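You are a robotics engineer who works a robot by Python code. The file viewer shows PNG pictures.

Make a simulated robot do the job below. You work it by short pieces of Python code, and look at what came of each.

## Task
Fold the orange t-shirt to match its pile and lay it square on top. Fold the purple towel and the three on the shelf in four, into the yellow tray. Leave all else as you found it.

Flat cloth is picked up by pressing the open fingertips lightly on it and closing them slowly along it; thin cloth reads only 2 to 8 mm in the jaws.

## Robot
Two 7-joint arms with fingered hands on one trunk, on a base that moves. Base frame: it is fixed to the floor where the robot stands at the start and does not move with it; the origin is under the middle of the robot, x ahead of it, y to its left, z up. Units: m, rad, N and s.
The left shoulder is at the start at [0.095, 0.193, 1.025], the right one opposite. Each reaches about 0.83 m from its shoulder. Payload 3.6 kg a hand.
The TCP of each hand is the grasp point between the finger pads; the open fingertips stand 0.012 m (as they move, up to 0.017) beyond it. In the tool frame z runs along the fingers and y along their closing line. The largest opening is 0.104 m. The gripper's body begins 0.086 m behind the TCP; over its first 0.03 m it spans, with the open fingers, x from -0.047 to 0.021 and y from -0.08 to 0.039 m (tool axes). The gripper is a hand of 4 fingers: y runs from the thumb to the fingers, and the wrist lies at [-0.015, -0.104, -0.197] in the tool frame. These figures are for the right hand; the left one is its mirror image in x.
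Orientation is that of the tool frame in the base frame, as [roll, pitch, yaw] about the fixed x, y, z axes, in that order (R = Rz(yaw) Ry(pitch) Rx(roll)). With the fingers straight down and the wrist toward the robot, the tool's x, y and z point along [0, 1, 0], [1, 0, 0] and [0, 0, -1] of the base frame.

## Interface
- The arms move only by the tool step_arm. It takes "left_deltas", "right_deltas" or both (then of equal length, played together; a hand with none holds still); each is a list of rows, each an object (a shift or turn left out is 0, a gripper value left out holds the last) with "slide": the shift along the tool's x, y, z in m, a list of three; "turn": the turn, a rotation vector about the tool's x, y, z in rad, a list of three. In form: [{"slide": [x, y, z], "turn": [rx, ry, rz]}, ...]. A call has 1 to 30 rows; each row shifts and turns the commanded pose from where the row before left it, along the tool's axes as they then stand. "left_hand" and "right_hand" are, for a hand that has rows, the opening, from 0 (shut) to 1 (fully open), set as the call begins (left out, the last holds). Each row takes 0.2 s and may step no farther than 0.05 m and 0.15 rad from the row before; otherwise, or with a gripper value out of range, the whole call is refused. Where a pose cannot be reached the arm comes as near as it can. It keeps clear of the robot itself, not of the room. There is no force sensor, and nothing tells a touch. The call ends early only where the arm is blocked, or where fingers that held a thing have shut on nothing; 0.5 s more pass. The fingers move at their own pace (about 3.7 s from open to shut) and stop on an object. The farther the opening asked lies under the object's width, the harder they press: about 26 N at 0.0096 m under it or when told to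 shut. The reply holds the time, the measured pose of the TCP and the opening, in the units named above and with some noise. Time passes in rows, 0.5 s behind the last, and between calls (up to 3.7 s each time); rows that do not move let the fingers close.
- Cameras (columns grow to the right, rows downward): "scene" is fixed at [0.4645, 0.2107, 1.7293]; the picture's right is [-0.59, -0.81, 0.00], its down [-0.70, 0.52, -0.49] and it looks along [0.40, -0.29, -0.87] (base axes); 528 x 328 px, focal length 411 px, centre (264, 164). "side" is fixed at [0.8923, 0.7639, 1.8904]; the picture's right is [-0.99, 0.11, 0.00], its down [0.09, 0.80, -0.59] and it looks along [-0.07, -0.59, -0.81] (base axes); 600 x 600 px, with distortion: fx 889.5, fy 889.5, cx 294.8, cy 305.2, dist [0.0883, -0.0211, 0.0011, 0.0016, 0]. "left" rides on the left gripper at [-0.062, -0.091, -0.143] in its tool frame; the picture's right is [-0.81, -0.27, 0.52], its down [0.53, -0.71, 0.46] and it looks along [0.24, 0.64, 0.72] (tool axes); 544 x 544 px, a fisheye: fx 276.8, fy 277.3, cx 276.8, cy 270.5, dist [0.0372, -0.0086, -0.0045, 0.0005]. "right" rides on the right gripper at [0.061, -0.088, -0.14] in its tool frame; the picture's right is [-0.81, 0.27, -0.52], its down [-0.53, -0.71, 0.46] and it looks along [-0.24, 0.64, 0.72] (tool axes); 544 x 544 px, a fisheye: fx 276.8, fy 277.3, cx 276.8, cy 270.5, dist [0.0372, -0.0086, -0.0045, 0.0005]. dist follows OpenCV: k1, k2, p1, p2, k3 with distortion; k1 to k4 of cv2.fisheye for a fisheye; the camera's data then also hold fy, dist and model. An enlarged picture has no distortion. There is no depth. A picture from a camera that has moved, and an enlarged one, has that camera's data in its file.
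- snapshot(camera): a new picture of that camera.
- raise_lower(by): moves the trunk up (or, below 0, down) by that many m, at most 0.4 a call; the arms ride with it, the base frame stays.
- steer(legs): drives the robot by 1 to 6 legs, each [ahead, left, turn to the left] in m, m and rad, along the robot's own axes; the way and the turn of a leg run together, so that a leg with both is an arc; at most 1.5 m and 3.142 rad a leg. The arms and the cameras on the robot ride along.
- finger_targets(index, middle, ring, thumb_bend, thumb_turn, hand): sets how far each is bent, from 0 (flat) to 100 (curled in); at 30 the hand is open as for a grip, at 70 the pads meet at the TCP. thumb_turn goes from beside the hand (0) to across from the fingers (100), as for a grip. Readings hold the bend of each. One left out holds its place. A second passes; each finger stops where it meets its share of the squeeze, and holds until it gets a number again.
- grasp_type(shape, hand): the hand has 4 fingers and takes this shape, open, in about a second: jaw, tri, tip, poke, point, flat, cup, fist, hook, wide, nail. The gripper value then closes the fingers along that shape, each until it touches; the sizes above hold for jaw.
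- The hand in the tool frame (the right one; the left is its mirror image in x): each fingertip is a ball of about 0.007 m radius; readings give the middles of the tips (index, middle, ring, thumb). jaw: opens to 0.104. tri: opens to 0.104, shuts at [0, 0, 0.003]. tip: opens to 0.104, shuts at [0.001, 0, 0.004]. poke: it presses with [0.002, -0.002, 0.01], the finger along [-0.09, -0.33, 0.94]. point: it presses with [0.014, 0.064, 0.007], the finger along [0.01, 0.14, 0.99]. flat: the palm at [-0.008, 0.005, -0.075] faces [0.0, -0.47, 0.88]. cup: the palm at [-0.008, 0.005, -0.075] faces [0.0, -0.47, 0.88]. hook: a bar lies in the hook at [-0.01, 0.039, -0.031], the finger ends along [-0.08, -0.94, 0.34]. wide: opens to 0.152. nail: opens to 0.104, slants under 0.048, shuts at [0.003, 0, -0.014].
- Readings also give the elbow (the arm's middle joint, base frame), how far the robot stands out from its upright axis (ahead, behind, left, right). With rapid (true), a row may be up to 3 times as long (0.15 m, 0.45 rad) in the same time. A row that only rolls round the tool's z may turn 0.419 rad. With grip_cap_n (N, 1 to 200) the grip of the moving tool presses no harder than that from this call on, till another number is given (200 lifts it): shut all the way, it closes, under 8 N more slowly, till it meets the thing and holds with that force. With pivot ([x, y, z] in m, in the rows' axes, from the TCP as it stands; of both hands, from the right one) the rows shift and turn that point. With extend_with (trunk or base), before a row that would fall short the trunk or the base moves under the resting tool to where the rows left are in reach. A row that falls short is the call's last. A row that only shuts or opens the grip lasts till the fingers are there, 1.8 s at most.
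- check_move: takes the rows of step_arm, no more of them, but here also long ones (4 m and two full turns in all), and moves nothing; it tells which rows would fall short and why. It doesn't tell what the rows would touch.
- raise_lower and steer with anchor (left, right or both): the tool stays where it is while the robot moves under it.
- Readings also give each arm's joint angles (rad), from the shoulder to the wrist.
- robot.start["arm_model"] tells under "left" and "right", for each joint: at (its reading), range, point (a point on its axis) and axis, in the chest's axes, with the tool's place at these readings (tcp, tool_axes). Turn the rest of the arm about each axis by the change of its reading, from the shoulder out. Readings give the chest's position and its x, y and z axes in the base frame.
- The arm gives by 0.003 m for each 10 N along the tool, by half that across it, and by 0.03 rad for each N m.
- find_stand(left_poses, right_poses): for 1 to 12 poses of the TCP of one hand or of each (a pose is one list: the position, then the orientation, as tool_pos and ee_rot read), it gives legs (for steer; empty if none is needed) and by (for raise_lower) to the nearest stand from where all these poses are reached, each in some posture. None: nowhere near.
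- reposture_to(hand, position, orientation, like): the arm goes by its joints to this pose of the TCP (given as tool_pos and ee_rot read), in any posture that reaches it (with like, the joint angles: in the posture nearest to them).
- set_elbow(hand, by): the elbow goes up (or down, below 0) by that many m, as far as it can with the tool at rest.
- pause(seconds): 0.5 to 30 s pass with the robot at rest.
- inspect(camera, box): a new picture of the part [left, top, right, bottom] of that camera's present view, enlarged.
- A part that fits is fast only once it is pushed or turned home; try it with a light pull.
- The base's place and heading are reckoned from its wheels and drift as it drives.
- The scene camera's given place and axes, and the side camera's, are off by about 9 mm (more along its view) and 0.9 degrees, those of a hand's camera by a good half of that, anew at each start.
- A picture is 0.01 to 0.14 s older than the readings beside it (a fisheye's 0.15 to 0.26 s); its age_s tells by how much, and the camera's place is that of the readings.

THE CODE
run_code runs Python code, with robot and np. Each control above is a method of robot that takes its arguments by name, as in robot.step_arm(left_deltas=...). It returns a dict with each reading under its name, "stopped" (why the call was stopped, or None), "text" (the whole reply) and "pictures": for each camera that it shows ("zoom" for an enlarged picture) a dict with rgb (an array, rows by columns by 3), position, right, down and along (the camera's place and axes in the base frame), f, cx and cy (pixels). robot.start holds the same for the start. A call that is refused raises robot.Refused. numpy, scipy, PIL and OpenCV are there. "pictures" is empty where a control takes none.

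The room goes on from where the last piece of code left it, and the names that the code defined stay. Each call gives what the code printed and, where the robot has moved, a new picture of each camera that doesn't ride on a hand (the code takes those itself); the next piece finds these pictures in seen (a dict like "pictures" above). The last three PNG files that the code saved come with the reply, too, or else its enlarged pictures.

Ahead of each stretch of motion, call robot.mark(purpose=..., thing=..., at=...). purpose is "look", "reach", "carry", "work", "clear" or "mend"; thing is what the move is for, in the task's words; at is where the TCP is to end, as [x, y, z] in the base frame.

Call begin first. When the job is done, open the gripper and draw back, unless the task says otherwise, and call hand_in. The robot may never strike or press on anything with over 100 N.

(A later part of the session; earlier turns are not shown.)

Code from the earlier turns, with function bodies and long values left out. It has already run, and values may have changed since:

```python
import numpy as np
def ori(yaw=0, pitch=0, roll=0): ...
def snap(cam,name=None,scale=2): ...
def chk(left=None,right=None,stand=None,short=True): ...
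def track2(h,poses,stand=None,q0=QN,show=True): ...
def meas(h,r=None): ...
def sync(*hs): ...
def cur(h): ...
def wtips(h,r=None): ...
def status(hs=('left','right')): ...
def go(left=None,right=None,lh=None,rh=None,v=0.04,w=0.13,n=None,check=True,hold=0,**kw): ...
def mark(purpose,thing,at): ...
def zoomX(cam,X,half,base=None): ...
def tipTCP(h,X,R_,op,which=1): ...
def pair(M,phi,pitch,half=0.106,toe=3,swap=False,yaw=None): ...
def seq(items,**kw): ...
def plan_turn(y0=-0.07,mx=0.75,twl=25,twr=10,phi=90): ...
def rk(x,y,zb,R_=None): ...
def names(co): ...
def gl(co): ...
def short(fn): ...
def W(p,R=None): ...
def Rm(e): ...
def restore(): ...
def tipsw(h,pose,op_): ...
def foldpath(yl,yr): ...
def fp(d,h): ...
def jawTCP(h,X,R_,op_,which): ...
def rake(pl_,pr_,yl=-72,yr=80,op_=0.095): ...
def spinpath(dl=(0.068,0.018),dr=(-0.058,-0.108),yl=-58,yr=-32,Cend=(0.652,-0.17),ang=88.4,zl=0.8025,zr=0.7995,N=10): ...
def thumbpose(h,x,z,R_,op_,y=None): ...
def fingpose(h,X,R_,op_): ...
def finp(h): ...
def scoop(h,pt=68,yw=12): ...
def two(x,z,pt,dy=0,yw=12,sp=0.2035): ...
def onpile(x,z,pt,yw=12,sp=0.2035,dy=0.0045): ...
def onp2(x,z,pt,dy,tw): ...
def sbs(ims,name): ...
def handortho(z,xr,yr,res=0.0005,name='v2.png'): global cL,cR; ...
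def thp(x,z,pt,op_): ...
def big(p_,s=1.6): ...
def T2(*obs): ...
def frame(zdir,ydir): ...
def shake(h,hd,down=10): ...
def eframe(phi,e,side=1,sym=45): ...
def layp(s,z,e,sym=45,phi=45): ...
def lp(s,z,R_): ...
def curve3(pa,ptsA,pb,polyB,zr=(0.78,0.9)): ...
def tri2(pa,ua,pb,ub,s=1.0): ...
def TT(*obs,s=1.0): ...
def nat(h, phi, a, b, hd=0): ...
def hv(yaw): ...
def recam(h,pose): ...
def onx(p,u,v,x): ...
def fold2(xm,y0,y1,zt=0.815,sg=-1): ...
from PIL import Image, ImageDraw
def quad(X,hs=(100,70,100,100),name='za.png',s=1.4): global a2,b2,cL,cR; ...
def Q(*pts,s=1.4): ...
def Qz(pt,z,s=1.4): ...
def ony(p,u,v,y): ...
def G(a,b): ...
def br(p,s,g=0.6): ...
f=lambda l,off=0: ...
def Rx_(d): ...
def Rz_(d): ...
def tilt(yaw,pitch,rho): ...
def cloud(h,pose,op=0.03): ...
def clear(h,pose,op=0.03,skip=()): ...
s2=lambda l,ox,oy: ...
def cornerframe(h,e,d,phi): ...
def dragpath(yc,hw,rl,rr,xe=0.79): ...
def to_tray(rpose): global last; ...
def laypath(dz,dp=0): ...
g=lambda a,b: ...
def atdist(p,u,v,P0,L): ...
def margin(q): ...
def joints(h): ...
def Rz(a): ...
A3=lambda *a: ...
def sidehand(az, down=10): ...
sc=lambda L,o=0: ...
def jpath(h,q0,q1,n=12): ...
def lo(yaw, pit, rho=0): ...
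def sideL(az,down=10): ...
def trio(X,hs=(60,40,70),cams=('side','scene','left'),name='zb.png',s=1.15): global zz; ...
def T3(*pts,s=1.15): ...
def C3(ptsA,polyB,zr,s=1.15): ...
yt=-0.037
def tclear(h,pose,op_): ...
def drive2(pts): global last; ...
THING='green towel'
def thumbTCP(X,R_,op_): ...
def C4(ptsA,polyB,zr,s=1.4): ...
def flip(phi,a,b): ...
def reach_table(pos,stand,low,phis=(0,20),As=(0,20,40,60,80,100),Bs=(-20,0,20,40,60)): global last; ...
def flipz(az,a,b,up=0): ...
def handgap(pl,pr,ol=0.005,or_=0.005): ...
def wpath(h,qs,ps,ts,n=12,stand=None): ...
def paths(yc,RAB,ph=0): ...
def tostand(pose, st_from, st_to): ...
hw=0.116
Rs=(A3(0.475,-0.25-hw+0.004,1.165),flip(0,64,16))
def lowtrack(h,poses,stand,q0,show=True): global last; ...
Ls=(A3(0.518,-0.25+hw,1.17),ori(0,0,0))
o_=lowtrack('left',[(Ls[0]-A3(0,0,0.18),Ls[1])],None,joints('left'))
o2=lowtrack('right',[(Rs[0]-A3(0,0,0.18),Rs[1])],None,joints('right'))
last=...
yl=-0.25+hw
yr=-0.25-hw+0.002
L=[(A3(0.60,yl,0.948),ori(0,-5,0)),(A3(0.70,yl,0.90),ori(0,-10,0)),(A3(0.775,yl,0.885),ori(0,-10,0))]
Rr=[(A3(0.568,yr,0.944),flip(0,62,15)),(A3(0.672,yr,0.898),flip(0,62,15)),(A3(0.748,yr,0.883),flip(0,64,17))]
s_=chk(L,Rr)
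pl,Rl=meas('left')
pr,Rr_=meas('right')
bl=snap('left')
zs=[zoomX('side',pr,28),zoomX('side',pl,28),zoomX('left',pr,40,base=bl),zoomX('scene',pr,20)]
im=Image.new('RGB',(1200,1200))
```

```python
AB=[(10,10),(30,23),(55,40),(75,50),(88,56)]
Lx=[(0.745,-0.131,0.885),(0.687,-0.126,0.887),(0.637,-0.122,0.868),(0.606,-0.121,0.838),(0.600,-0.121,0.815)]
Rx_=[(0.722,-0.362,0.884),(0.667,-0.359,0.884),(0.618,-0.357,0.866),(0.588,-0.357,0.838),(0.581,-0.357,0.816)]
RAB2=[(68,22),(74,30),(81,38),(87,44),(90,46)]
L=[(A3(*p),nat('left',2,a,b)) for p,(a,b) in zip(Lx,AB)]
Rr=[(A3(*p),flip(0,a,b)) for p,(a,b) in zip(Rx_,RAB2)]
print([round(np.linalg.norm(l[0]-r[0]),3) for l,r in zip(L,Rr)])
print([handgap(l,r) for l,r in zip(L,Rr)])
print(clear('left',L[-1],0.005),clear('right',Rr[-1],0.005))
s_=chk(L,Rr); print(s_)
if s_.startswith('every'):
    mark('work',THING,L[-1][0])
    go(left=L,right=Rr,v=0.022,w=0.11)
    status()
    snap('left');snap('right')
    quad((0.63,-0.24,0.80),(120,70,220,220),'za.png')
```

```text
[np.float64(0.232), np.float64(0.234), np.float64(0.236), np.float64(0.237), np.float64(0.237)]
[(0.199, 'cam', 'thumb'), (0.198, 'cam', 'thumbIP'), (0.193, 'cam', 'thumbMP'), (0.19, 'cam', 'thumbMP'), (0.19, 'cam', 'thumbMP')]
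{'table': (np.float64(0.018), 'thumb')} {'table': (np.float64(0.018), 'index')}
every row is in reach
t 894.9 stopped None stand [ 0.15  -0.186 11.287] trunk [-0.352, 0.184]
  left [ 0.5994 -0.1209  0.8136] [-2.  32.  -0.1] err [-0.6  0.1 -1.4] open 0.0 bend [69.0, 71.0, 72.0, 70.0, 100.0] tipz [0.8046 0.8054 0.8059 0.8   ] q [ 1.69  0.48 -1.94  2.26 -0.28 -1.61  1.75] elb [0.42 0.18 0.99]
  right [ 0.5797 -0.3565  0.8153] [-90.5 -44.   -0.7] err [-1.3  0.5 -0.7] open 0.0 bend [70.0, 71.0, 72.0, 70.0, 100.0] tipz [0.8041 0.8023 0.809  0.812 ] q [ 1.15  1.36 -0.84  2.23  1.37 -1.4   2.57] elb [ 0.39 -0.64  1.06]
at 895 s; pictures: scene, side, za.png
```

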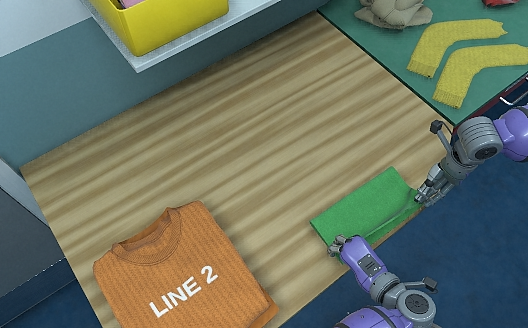

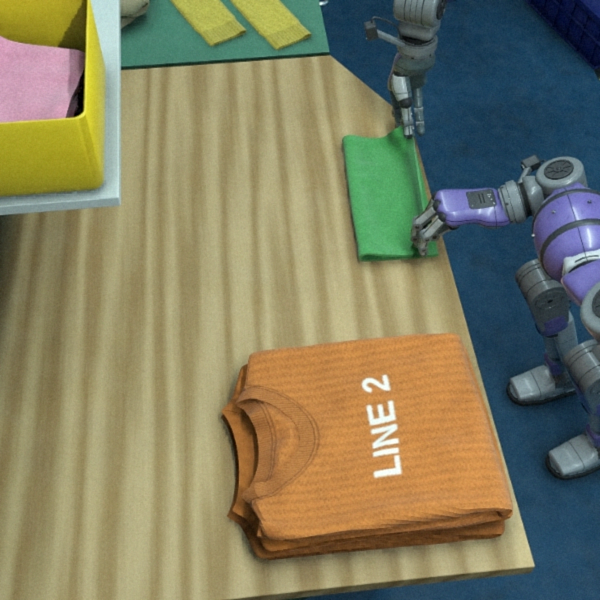

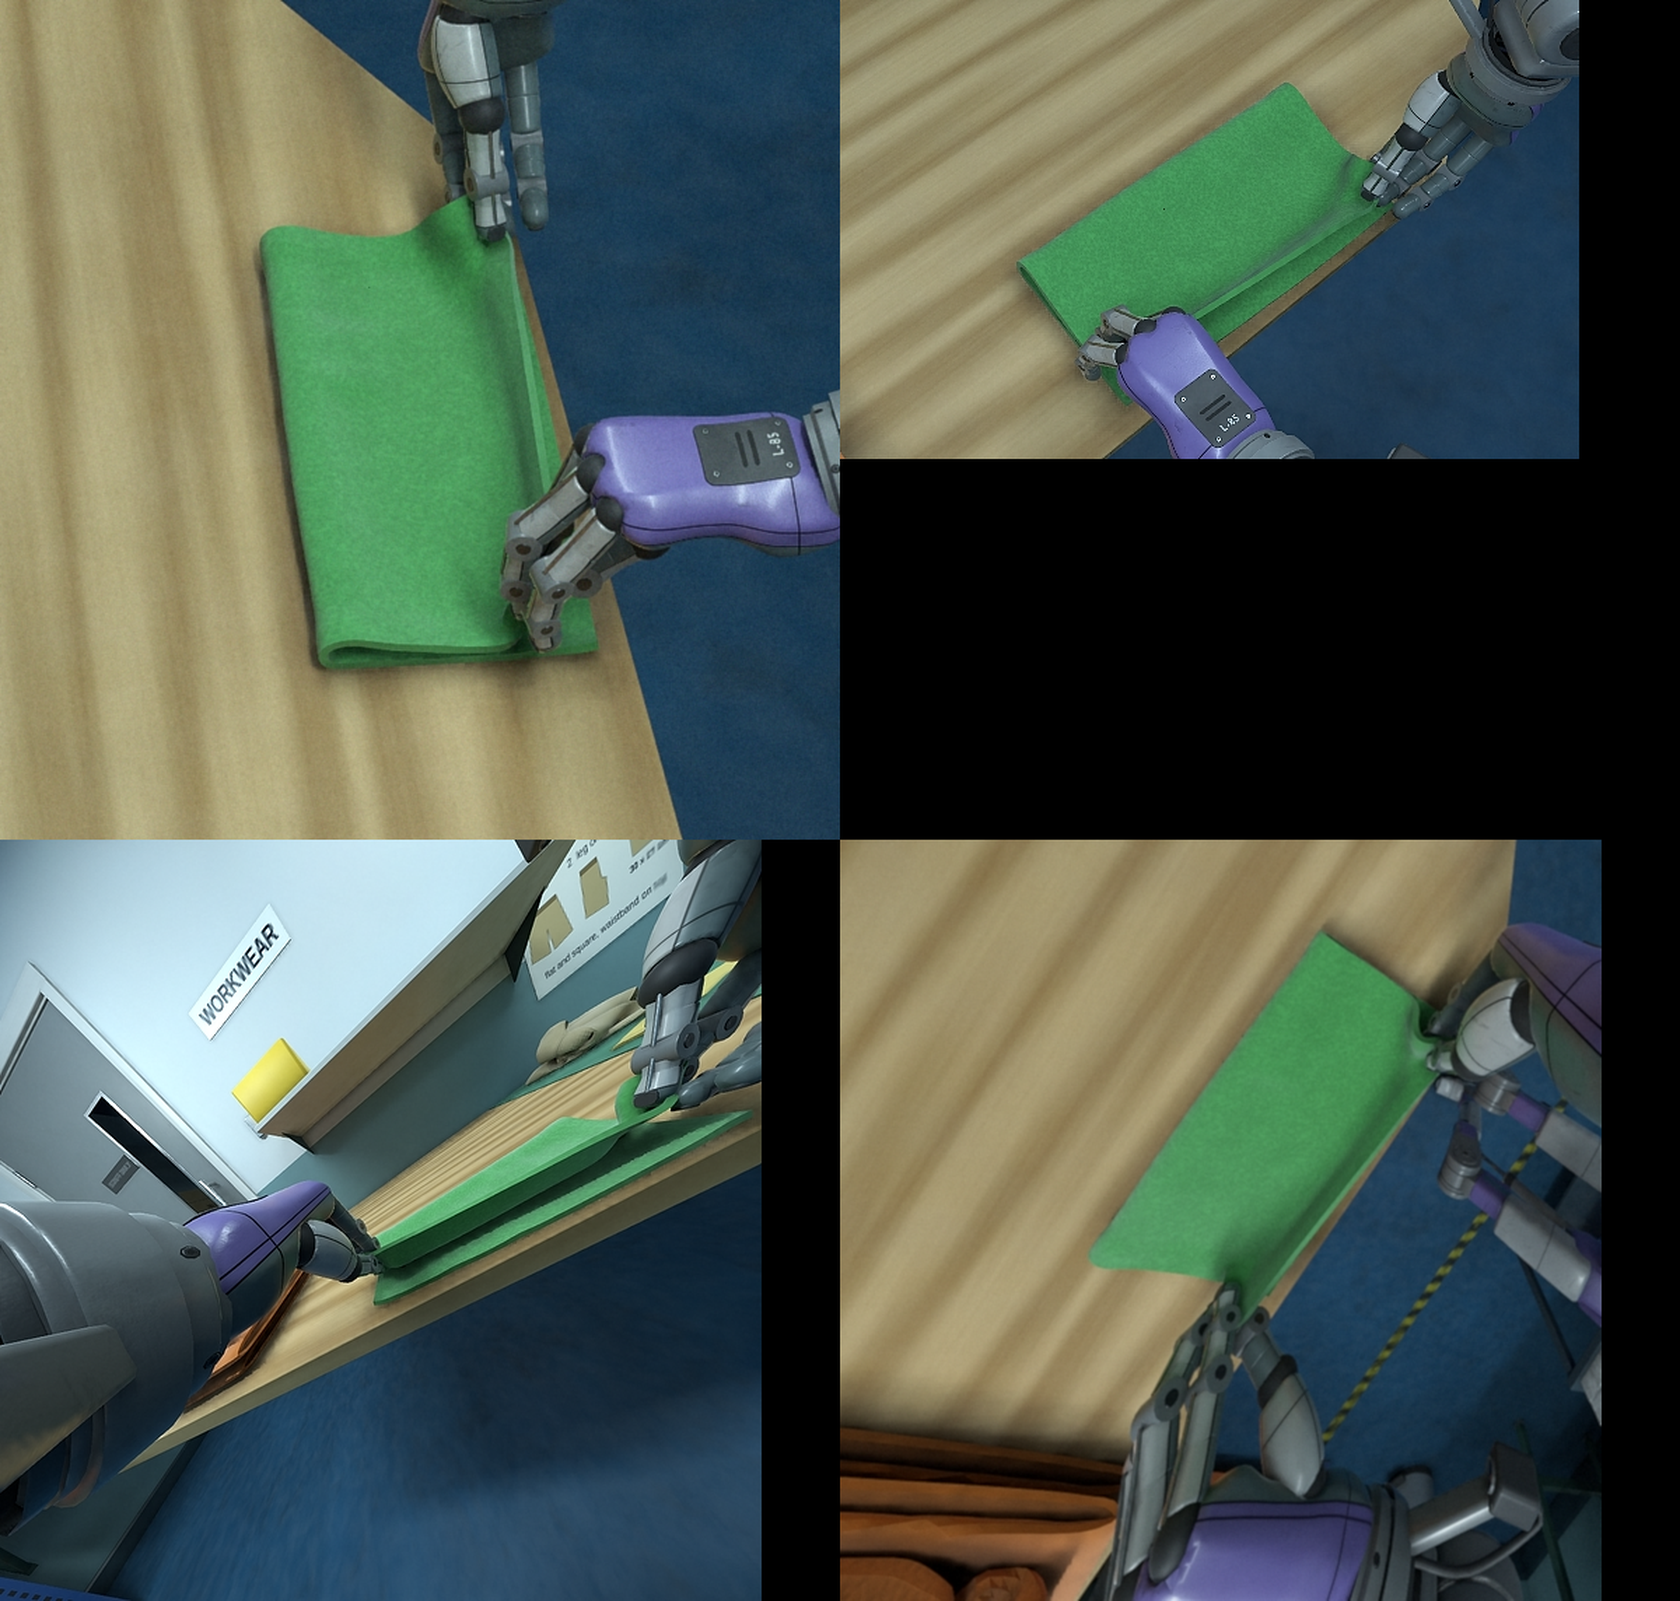

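```python
print('fold L',Qz((319,652),0.792),Qz((1018,266),0.792),Qz((1090,1255),0.792))
print('fold R',Qz((261,243),0.792),Qz((1286,84),0.795),Qz((1323,933),0.792))
print('D',Qz((596,645),0.786),Qz((375,1301),0.784),'A',Qz((752,1112),0.784))
print('top edge',C4([(515,290),(528,380),(545,480)],[(1375,210),(1300,255),(1200,312)],(0.79,0.84)))
print('left side edges',Qz((430,643),0.793),Qz((430,655),0.786),Qz((500,646),0.795))
print('right side',Qz((1320,135),0.795),Qz((380,238),0.793))
```

```text
fold L [ 0.6983 -0.1116  0.792 ] [ 0.6956 -0.1088  0.792 ] [ 0.6957 -0.1051  0.792 ]
fold R [ 0.6888 -0.3751  0.792 ] [ 0.6868 -0.3765  0.795 ] [ 0.6818 -0.3765  0.792 ]
D [ 0.5716 -0.1076  0.786 ] [ 0.5799 -0.1032  0.784 ] A [ 0.5621 -0.3737  0.784 ]
(367.8571428571429, 207.14285714285717) [ 0.572  -0.3174  0.804 ] 0.0
(377.14285714285717, 271.42857142857144) [ 0.5786 -0.2515  0.81  ] 0.0
(389.28571428571433, 342.8571428571429) [ 0.5853 -0.1795  0.8195] 1.1
top edge [array([ 0.57201419, -0.31743116,  0.804     ]), array([ 0.57864823, -0.25146026,  0.81      ]), array([ 0.58534829, -0.17949037,  0.8195    ])]
left side edges [ 0.6479 -0.1109  0.793 ] [ 0.6475 -0.1095  0.786 ] [ 0.6173 -0.1043  0.795 ]
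right side [ 0.6389 -0.3651  0.795 ] [ 0.6293 -0.3715  0.793 ]
at 895 s; pictures: none, as the robot has not moved
```

```python
pl,Rl=cur('left'); pr,Rr_=cur('right')
l1=A3(0.601,-0.121,0.808); r1=A3(0.582,-0.357,0.811)
go(left=[(l1,Rl)],right=[(r1,Rr_)],n=1)
mark('clear',THING,l1+A3(-0.035,0,0.06))
go(left=[(l1+A3(-0.004,0,0.008),Rl)],right=[(r1+A3(0,-0.005,0.007),Rr_)],lh=0.33,rh=0.28,n=5)
L=[(l1+A3(-0.022,0,0.02),Rl),(l1+A3(-0.03,-0.005,0.065),ori(-12,24,0))]
Rr=[(r1+A3(0,-0.03,0.016),Rr_),(r1+A3(0.005,-0.075,0.065),ori(-75,-32,0))]
print(chk(L,Rr))
go(left=L,right=Rr,v=0.02)
status()
snap('left');snap('right')
quad((0.63,-0.24,0.79),(110,62,220,220),'za.png')
```

```text
every row is in reach
t 898.7 stopped None stand [ 0.15  -0.186 11.287] trunk [-0.352, 0.184]
  left [ 0.5701 -0.1261  0.8725] [-11.9  24.   -0.1] err [-0.9 -0.1 -0.5] open 0.0364 bend [57.0, 57.0, 57.0, 56.0, 100.0] tipz [0.8721 0.8719 0.8752 0.8519] q [ 1.86  0.58 -1.82  2.47  0.06 -1.5   1.61] elb [0.42 0.21 1.04]
  right [ 0.5861 -0.4333  0.875 ] [-75.1 -31.9  -0.4] err [-0.9 -1.3 -1. ] open 0.0295 bend [59.0, 58.0, 59.0, 58.0, 100.0] tipz [0.8531 0.8526 0.8556 0.8781] q [ 1.25  1.48 -0.74  2.21  1.43 -1.64  2.19] elb [ 0.37 -0.66  1.1 ]
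at 899 s; pictures: scene, side, za.png
```

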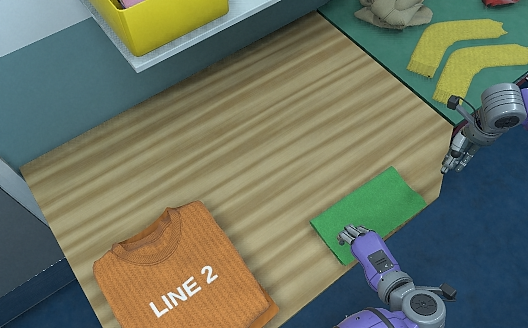

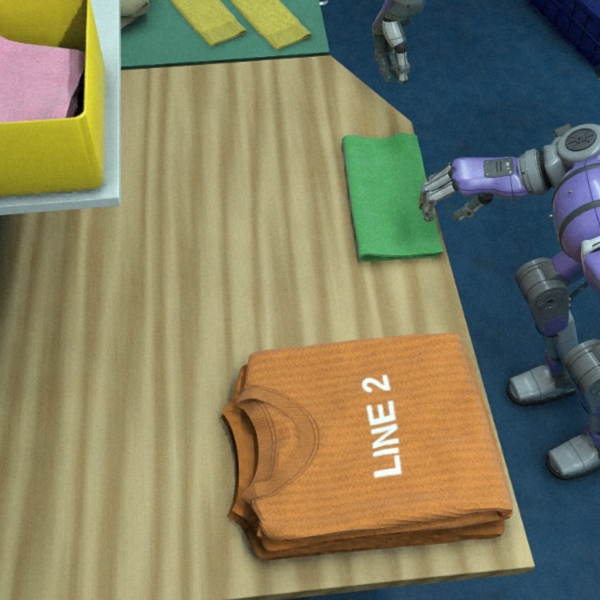

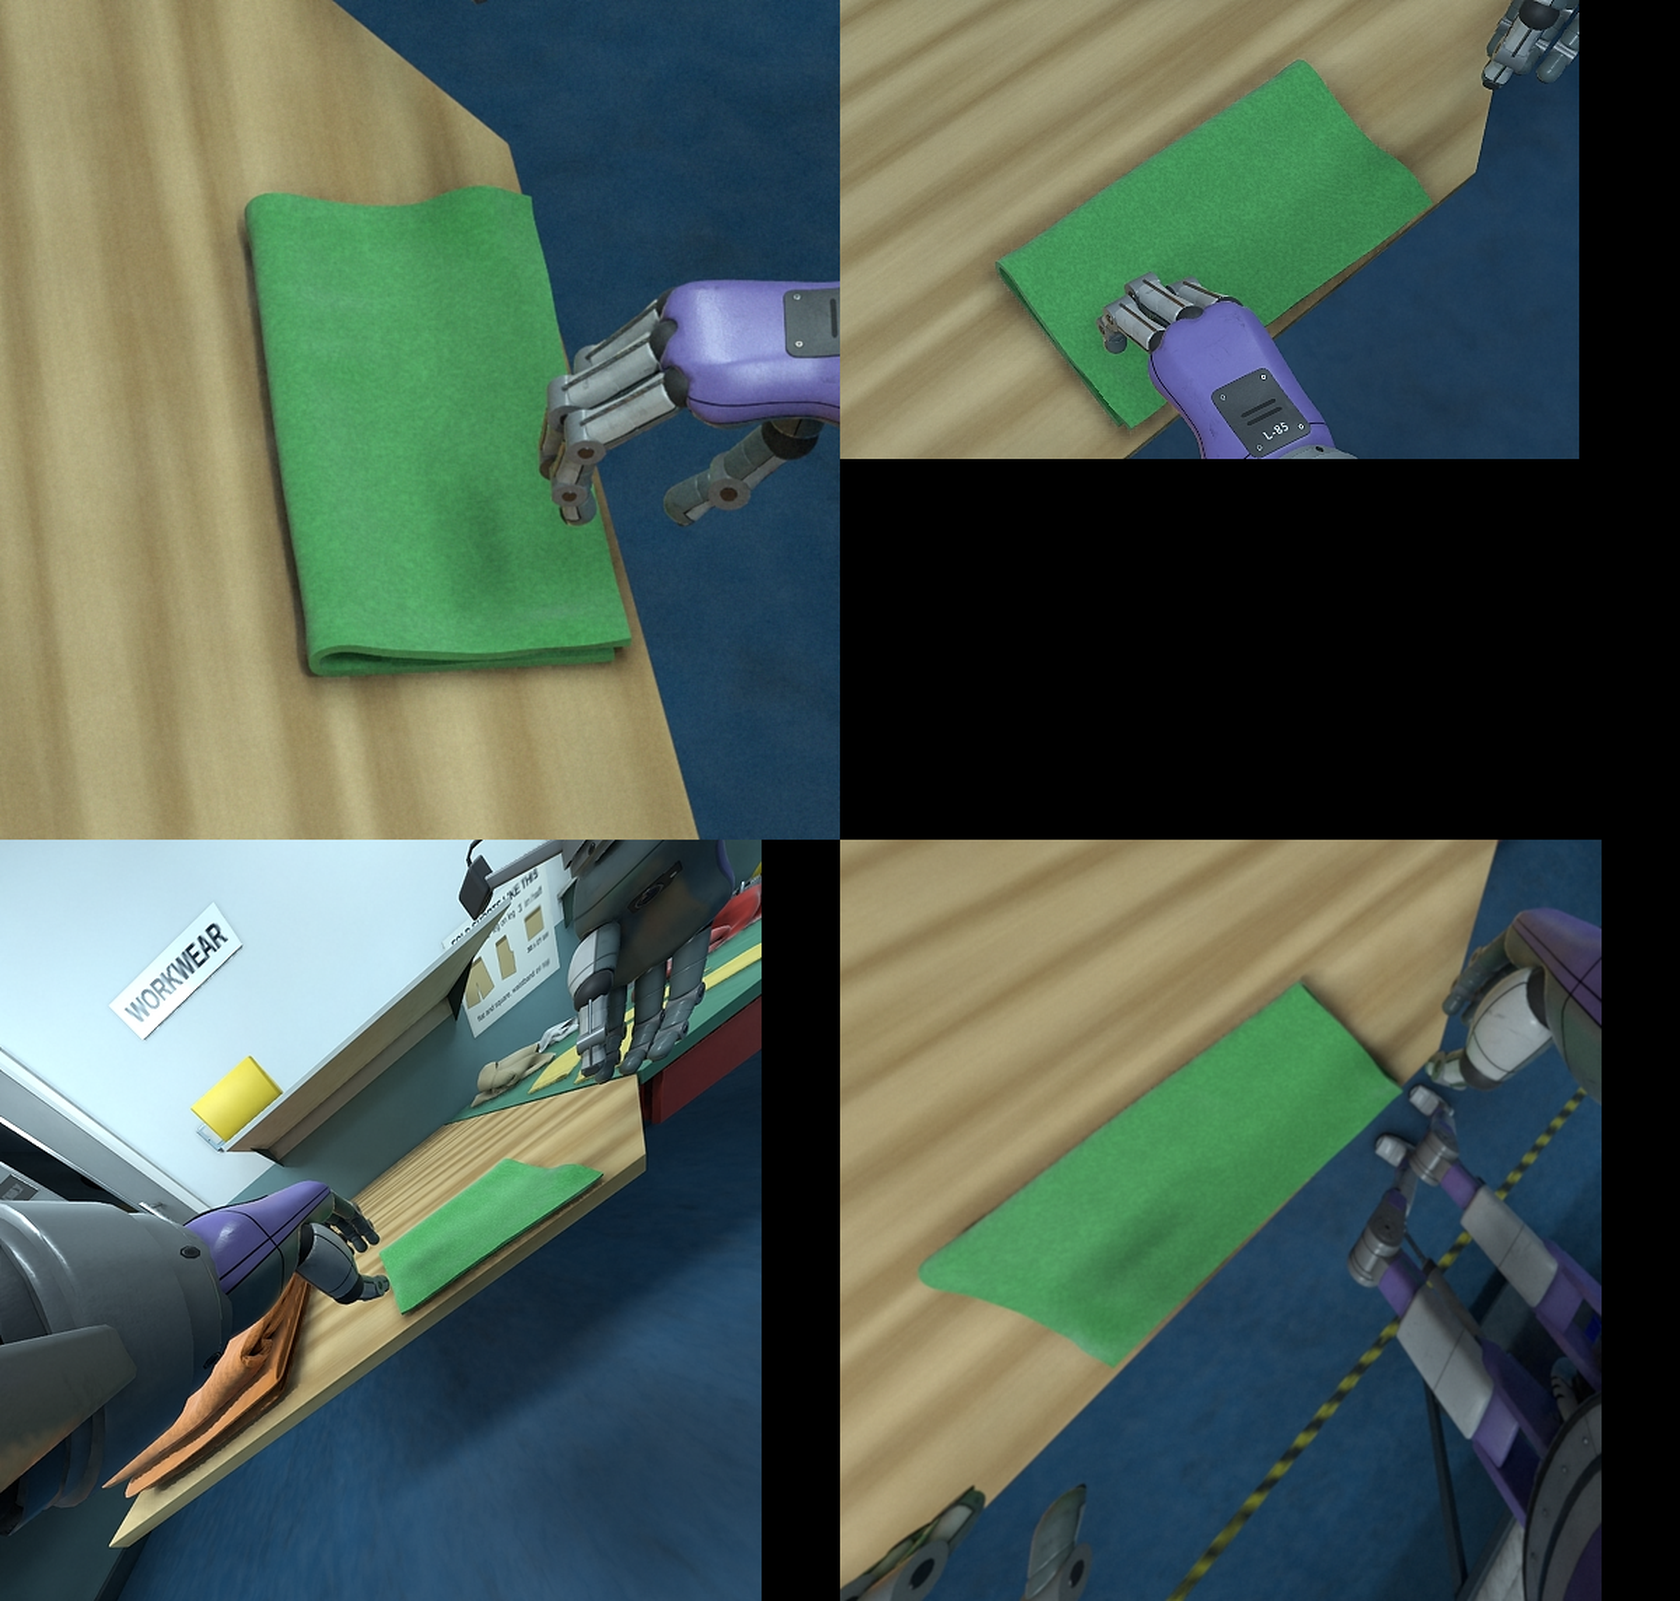

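```python
P1=Q((312,655),(997,265),(1303,984)); P2=Q((250,203),(1300,61),(922,1272)); P3=Q((630,639),(1132,427),(1400,1090),(402,1311)); P4=Q((531,197),(1431,203),(1114,1366),(601,1174))
print('low L corner',Qz((613,652),0.786))
for nm,pts in dict(foldL=[(309,660),(996,265),(1303,984)],foldR=[(247,208),(1300,61),(920,1272)],nearL=[(630,639),(1132,427),(1400,1090)],nearR=[(531,197),(1431,203),(1114,1366)],foldM=[(275,430),(1150,165),(1130,1115)],nearM=[(570,360),(1290,310),(1260,1230)]).items():
    print(nm,[Qz(p,0.792)[:2] for p in pts])
print(yt)
```

```text
(array([ 0.7111, -0.2808,  0.5399]), array([61.6, 97.6, 66.2]))
(array([ 0.6772, -0.2756,  0.9188]), array([35.7, 30. , 15.6]))
(array([ 0.5559, -0.1919,  0.7304]), array([ 31. ,  62.1, 171.3, 103.2]))
(array([ 0.5593, -0.2827,  0.8868]), array([25.8, 27.9, 59.9, 63.6]))
low L corner [ 0.5712 -0.1066  0.786 ]
foldL [array([ 0.6988, -0.1106]), array([ 0.697 , -0.1092]), array([ 0.6805, -0.3799])]
foldR [array([ 0.6881, -0.3776]), array([ 0.6876, -0.3789]), array([ 0.6937, -0.1093])]
nearL [array([ 0.5645, -0.108 ]), array([ 0.5647, -0.1084]), array([ 0.5563, -0.3726])]
nearR [array([ 0.5571, -0.3714]), array([ 0.5581, -0.3709]), array([ 0.5653, -0.1123])]
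foldM [array([ 0.6947, -0.2396]), array([ 0.6905, -0.2391]), array([ 0.687 , -0.2361])]
nearM [array([ 0.5589, -0.2678]), array([ 0.5607, -0.2413]), array([ 0.5585, -0.2255])]
-0.037
at 899 s; pictures: none, as the robot has not moved
```

```python
ctr=A3(0.628,-0.2416,0.7968); Rg=ori(-92,1,0)
L=[(A3(0.595,-0.17,0.885),ori(-50,12,0)),(A3(ctr[0]-0.003,ctr[1]+0.006,0.85),ori(-87,2,0)),(A3(ctr[0],ctr[1],0.822),Rg)]
Rr=[(A3(0.60,-0.47,0.92),ori(-55,-18,0)),(A3(0.625,-0.495,0.975),ori(-30,-3,0)),(A3(0.635,-0.50,1.0),ori(-20,3,0))]
s_=chk(L+[(ctr,Rg)],Rr+[Rr[-1]]); print(s_)
print([handgap(l,r,0.05,0.03) for l,r in zip(L,Rr)])
if s_.startswith('every'):
    mark('reach',THING,ctr)
    go(left=L,right=Rr,lh=0.48,v=0.03,w=0.13)
    status()
    snap('left');snap('right')
    quad((0.63,-0.24,0.79),(110,62,220,220),'za.png')
```

```text
every row is in reach
[(0.21, 'indexK', 'cam'), (0.201, 'indexK', 'cam'), (0.222, 'indexK', 'thumb')]
t 902.2 stopped None stand [ 0.15  -0.186 11.287] trunk [-0.352, 0.184]
  left [ 0.6271 -0.2417  0.8209] [-92.3   1.1   0.2] err [-0.9 -0.1 -1.1] open 0.0488 bend [51.0, 51.0, 51.0, 53.0, 100.0] tipz [0.8096 0.8103 0.8144 0.8101] q [ 2.09  0.16 -1.87  1.45  2.05 -0.73 -0.78] elb [0.49 0.1  1.1 ]
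  right [ 0.6347 -0.5006  0.999 ] [-20.    3.   -0.2] err [-0.3 -0.6 -1. ] open 0.0295 bend [59.0, 58.0, 59.0, 58.0, 100.0] tipz [0.9891 0.9884 0.9922 0.9884] q [ 1.46  1.76 -0.7   2.34  1.16 -1.4   1.22] elb [ 0.31 -0.67  1.16]
at 902 s; pictures: scene, side, za.png
```

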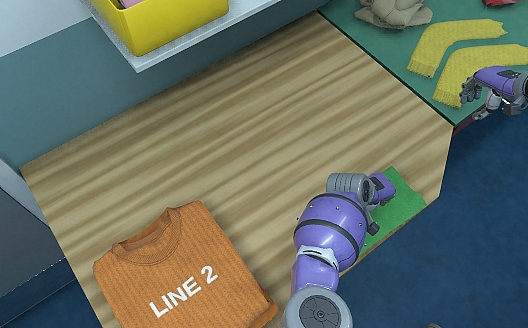

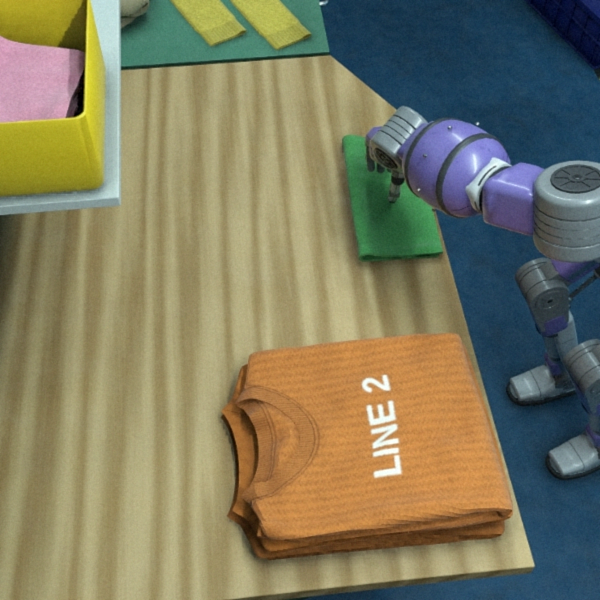

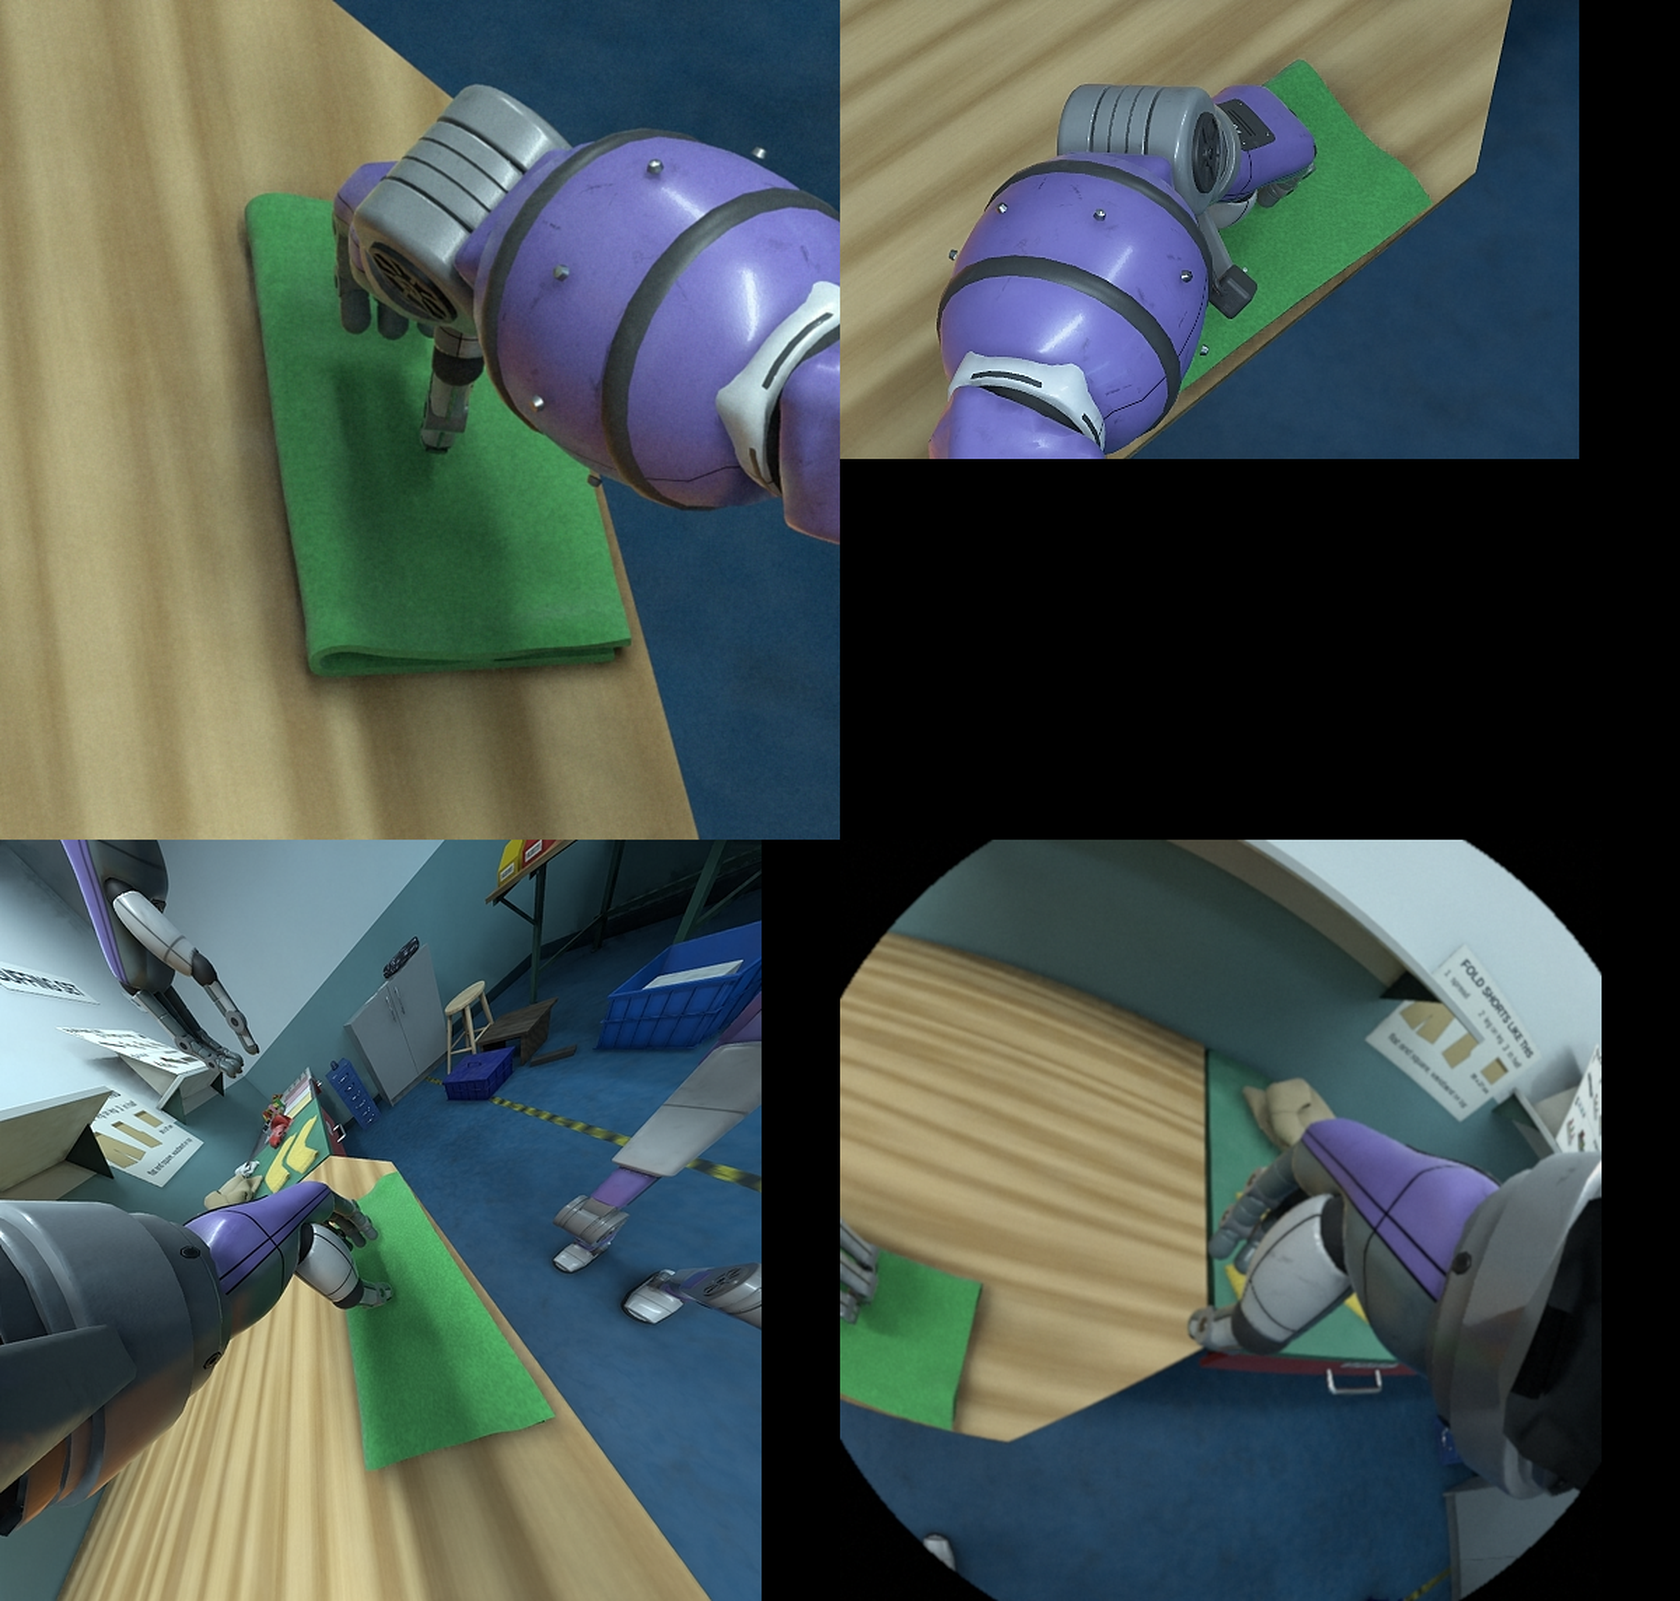

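```python
pp=[Qz((366,1468),0.795),Qz((555,1416),0.792),Qz((980,1284),0.795),Qz((952,1428),0.792)]
print(pp,np.mean(pp,0))
print(wtips('left'),Qz((435,440),wtips('left')[3][2]),Qz((392,325),wtips('left')[1][2]))
```

```text
[array([ 0.6992, -0.1119,  0.795 ]), array([ 0.5663, -0.1075,  0.792 ]), array([ 0.6835, -0.3752,  0.795 ]), array([ 0.556 , -0.3729,  0.792 ])] [ 0.62625  -0.241875  0.7935  ]
[[ 0.62043017 -0.27374873  0.81661022]
 [ 0.63721067 -0.27450861  0.81727926]
 [ 0.65447583 -0.27532127  0.82135158]
 [ 0.62792064 -0.20907569  0.81705801]] [ 0.6325 -0.204   0.8171] [ 0.6399 -0.2727  0.8173]
at 902 s; pictures: none, as the robot has not moved
```

```python
ctr=A3(0.628,-0.2417,0.7975)
mark('reach',THING,ctr)
go(left=[(ctr,Rg)],n=3)
status(('left',))
go(left=[(ctr,Rg)],lh=0.0,n=9,hold=2)
status(('left',))
snap('left');snap('right')
quad((0.63,-0.24,0.80),(90,62,150,220),'za.png')
```

```text
t 903.1 stopped None stand [ 0.15  -0.186 11.287] trunk [-0.352, 0.184]
  left [ 0.6272 -0.2419  0.7974] [-92.3   1.1   0.3] err [-0.8 -0.2 -0.1] open 0.0488 bend [51.0, 51.0, 51.0, 53.0, 100.0] tipz [0.7862 0.7866 0.7909 0.7866] q [ 2.05  0.14 -1.89  1.41  2.04 -0.7  -0.82] elb [0.49 0.09 1.09]
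t 908.1 stopped None stand [ 0.15  -0.186 11.287] trunk [-0.352, 0.184]
  left [ 0.6276 -0.2419  0.7981] [-92.3   1.1   0.4] err [-0.4 -0.2  0.6] open 0.0 bend [70.0, 71.0, 72.0, 67.0, 100.0] tipz [0.7872 0.7869 0.7911 0.7866] q [ 2.05  0.14 -1.89  1.41  2.04 -0.7  -0.82] elb [0.49 0.09 1.09]
at 908 s; pictures: scene, side, za.png
```

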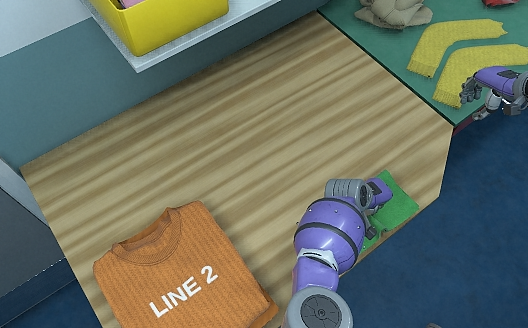

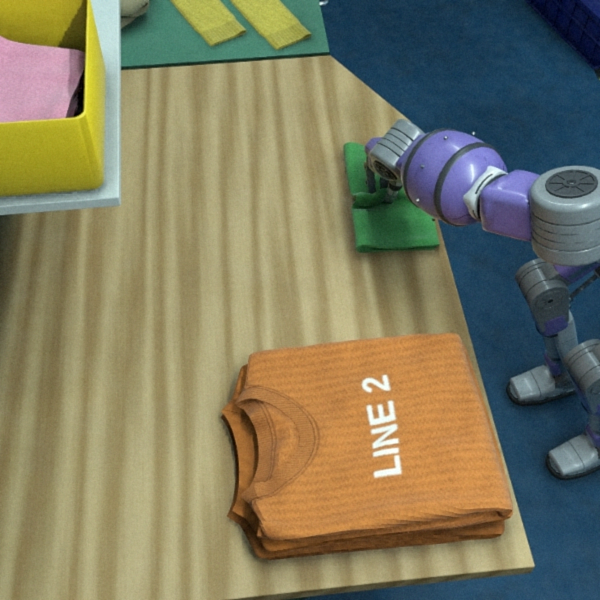

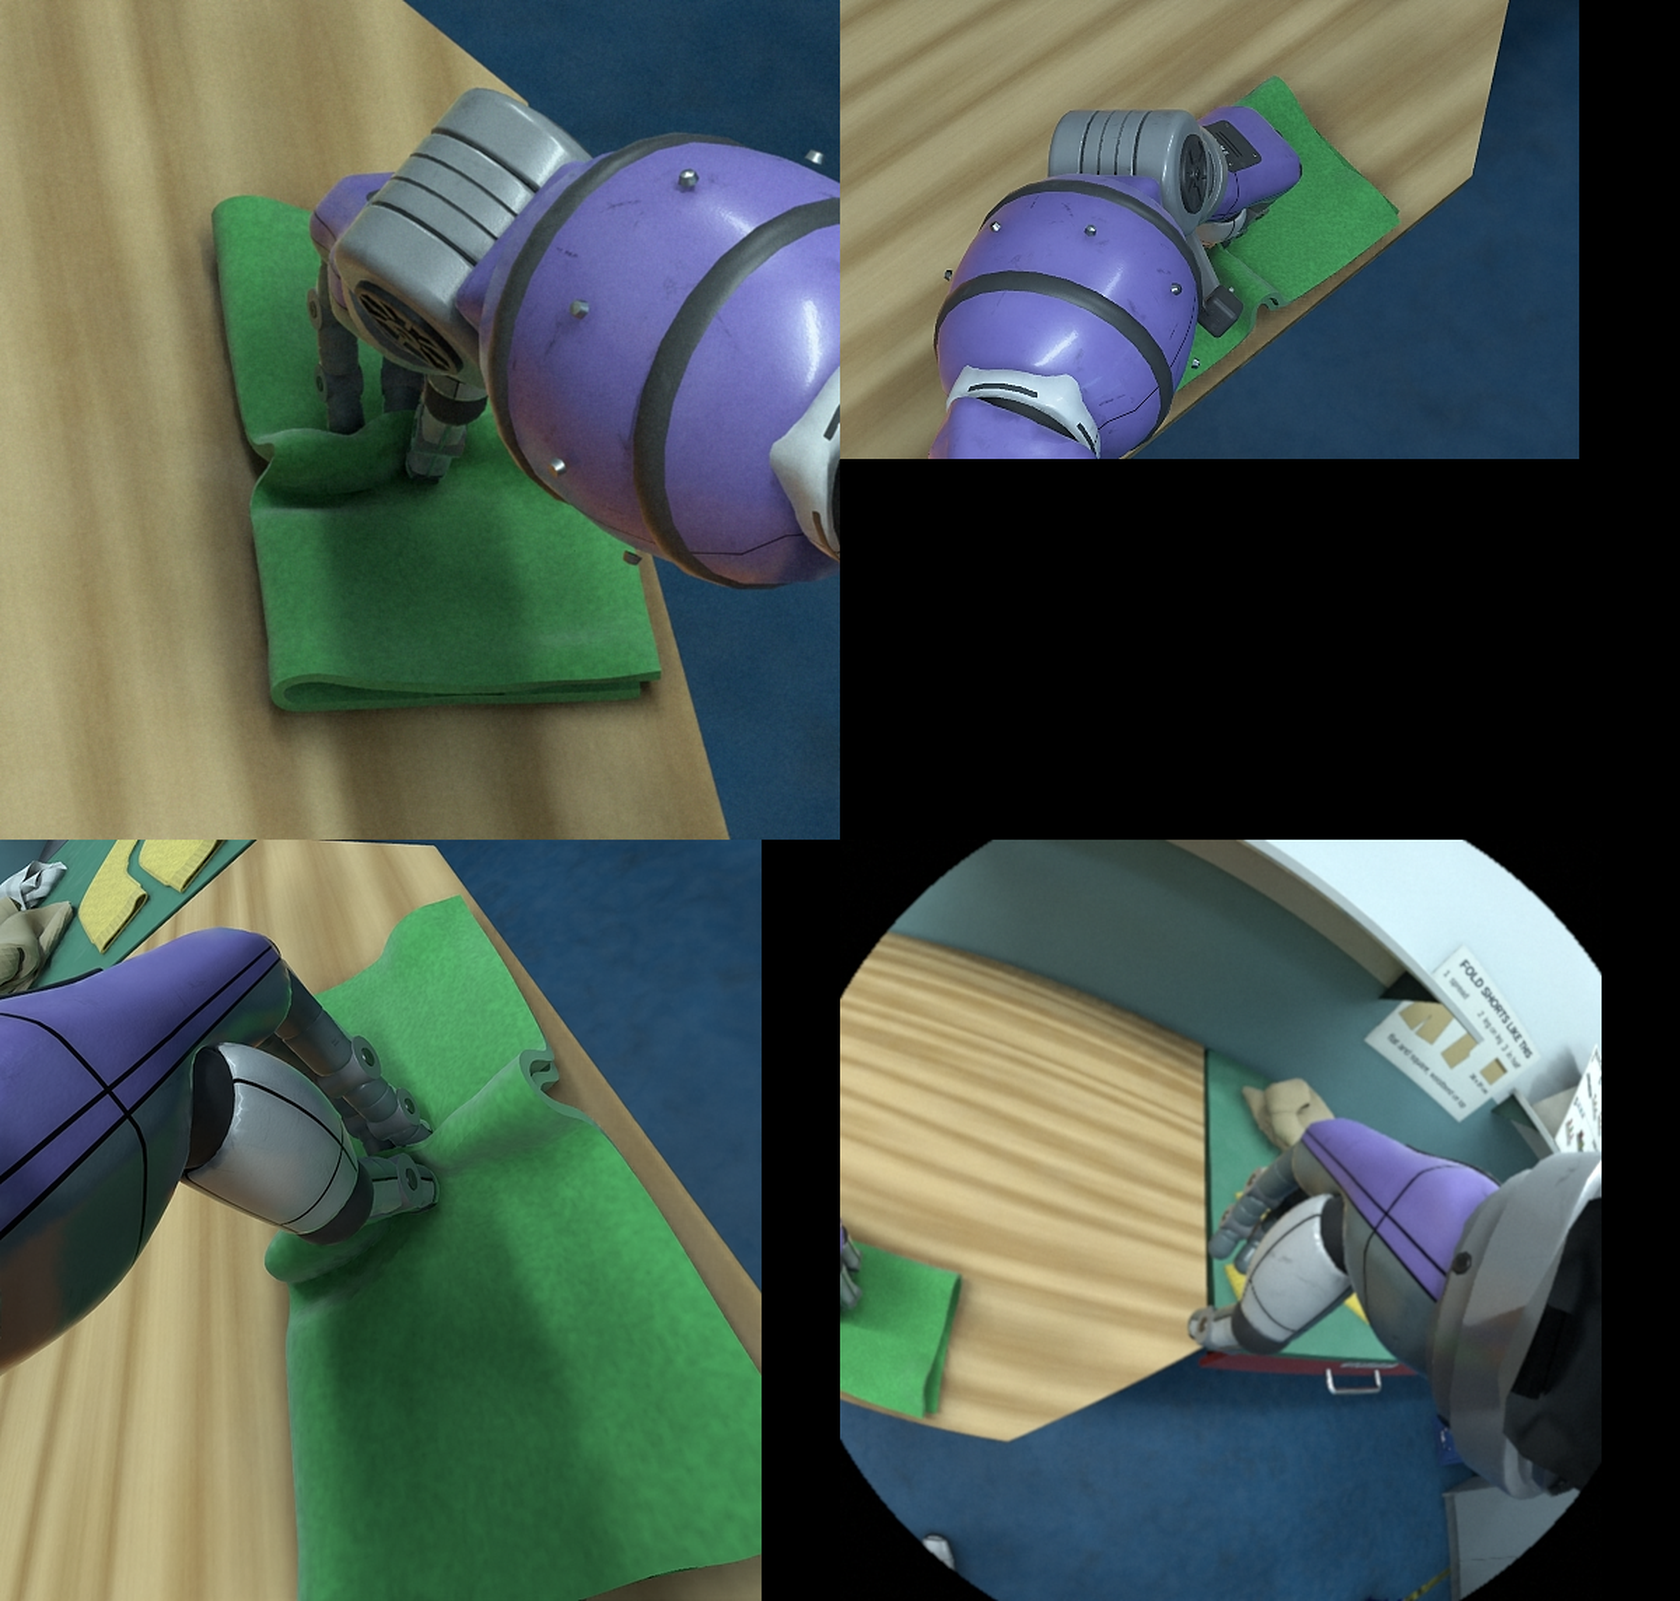

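```python
mark('work',THING,[0.63,-0.2417,0.95])
go(left=[(A3(0.628,-0.2417,0.812),Rg),(A3(0.629,-0.2417,0.86),Rg)],v=0.012)
status(('left',))
snap('left');snap('right')
quad((0.63,-0.24,0.82),(90,62,150,220),'za.png')
```

```text
t 909.9 stopped None stand [ 0.15  -0.186 11.287] trunk [-0.352, 0.184]
  left [ 0.6284 -0.2415  0.8585] [-92.3   1.1   0.2] err [-0.6  0.2 -1.5] open 0.0 bend [70.0, 70.0, 72.0, 67.0, 100.0] tipz [0.8476 0.8473 0.8514 0.847 ] q [ 2.16  0.17 -1.84  1.48  2.09 -0.76 -0.76] elb [0.49 0.1  1.13]
at 910 s; pictures: scene, side, za.png
```

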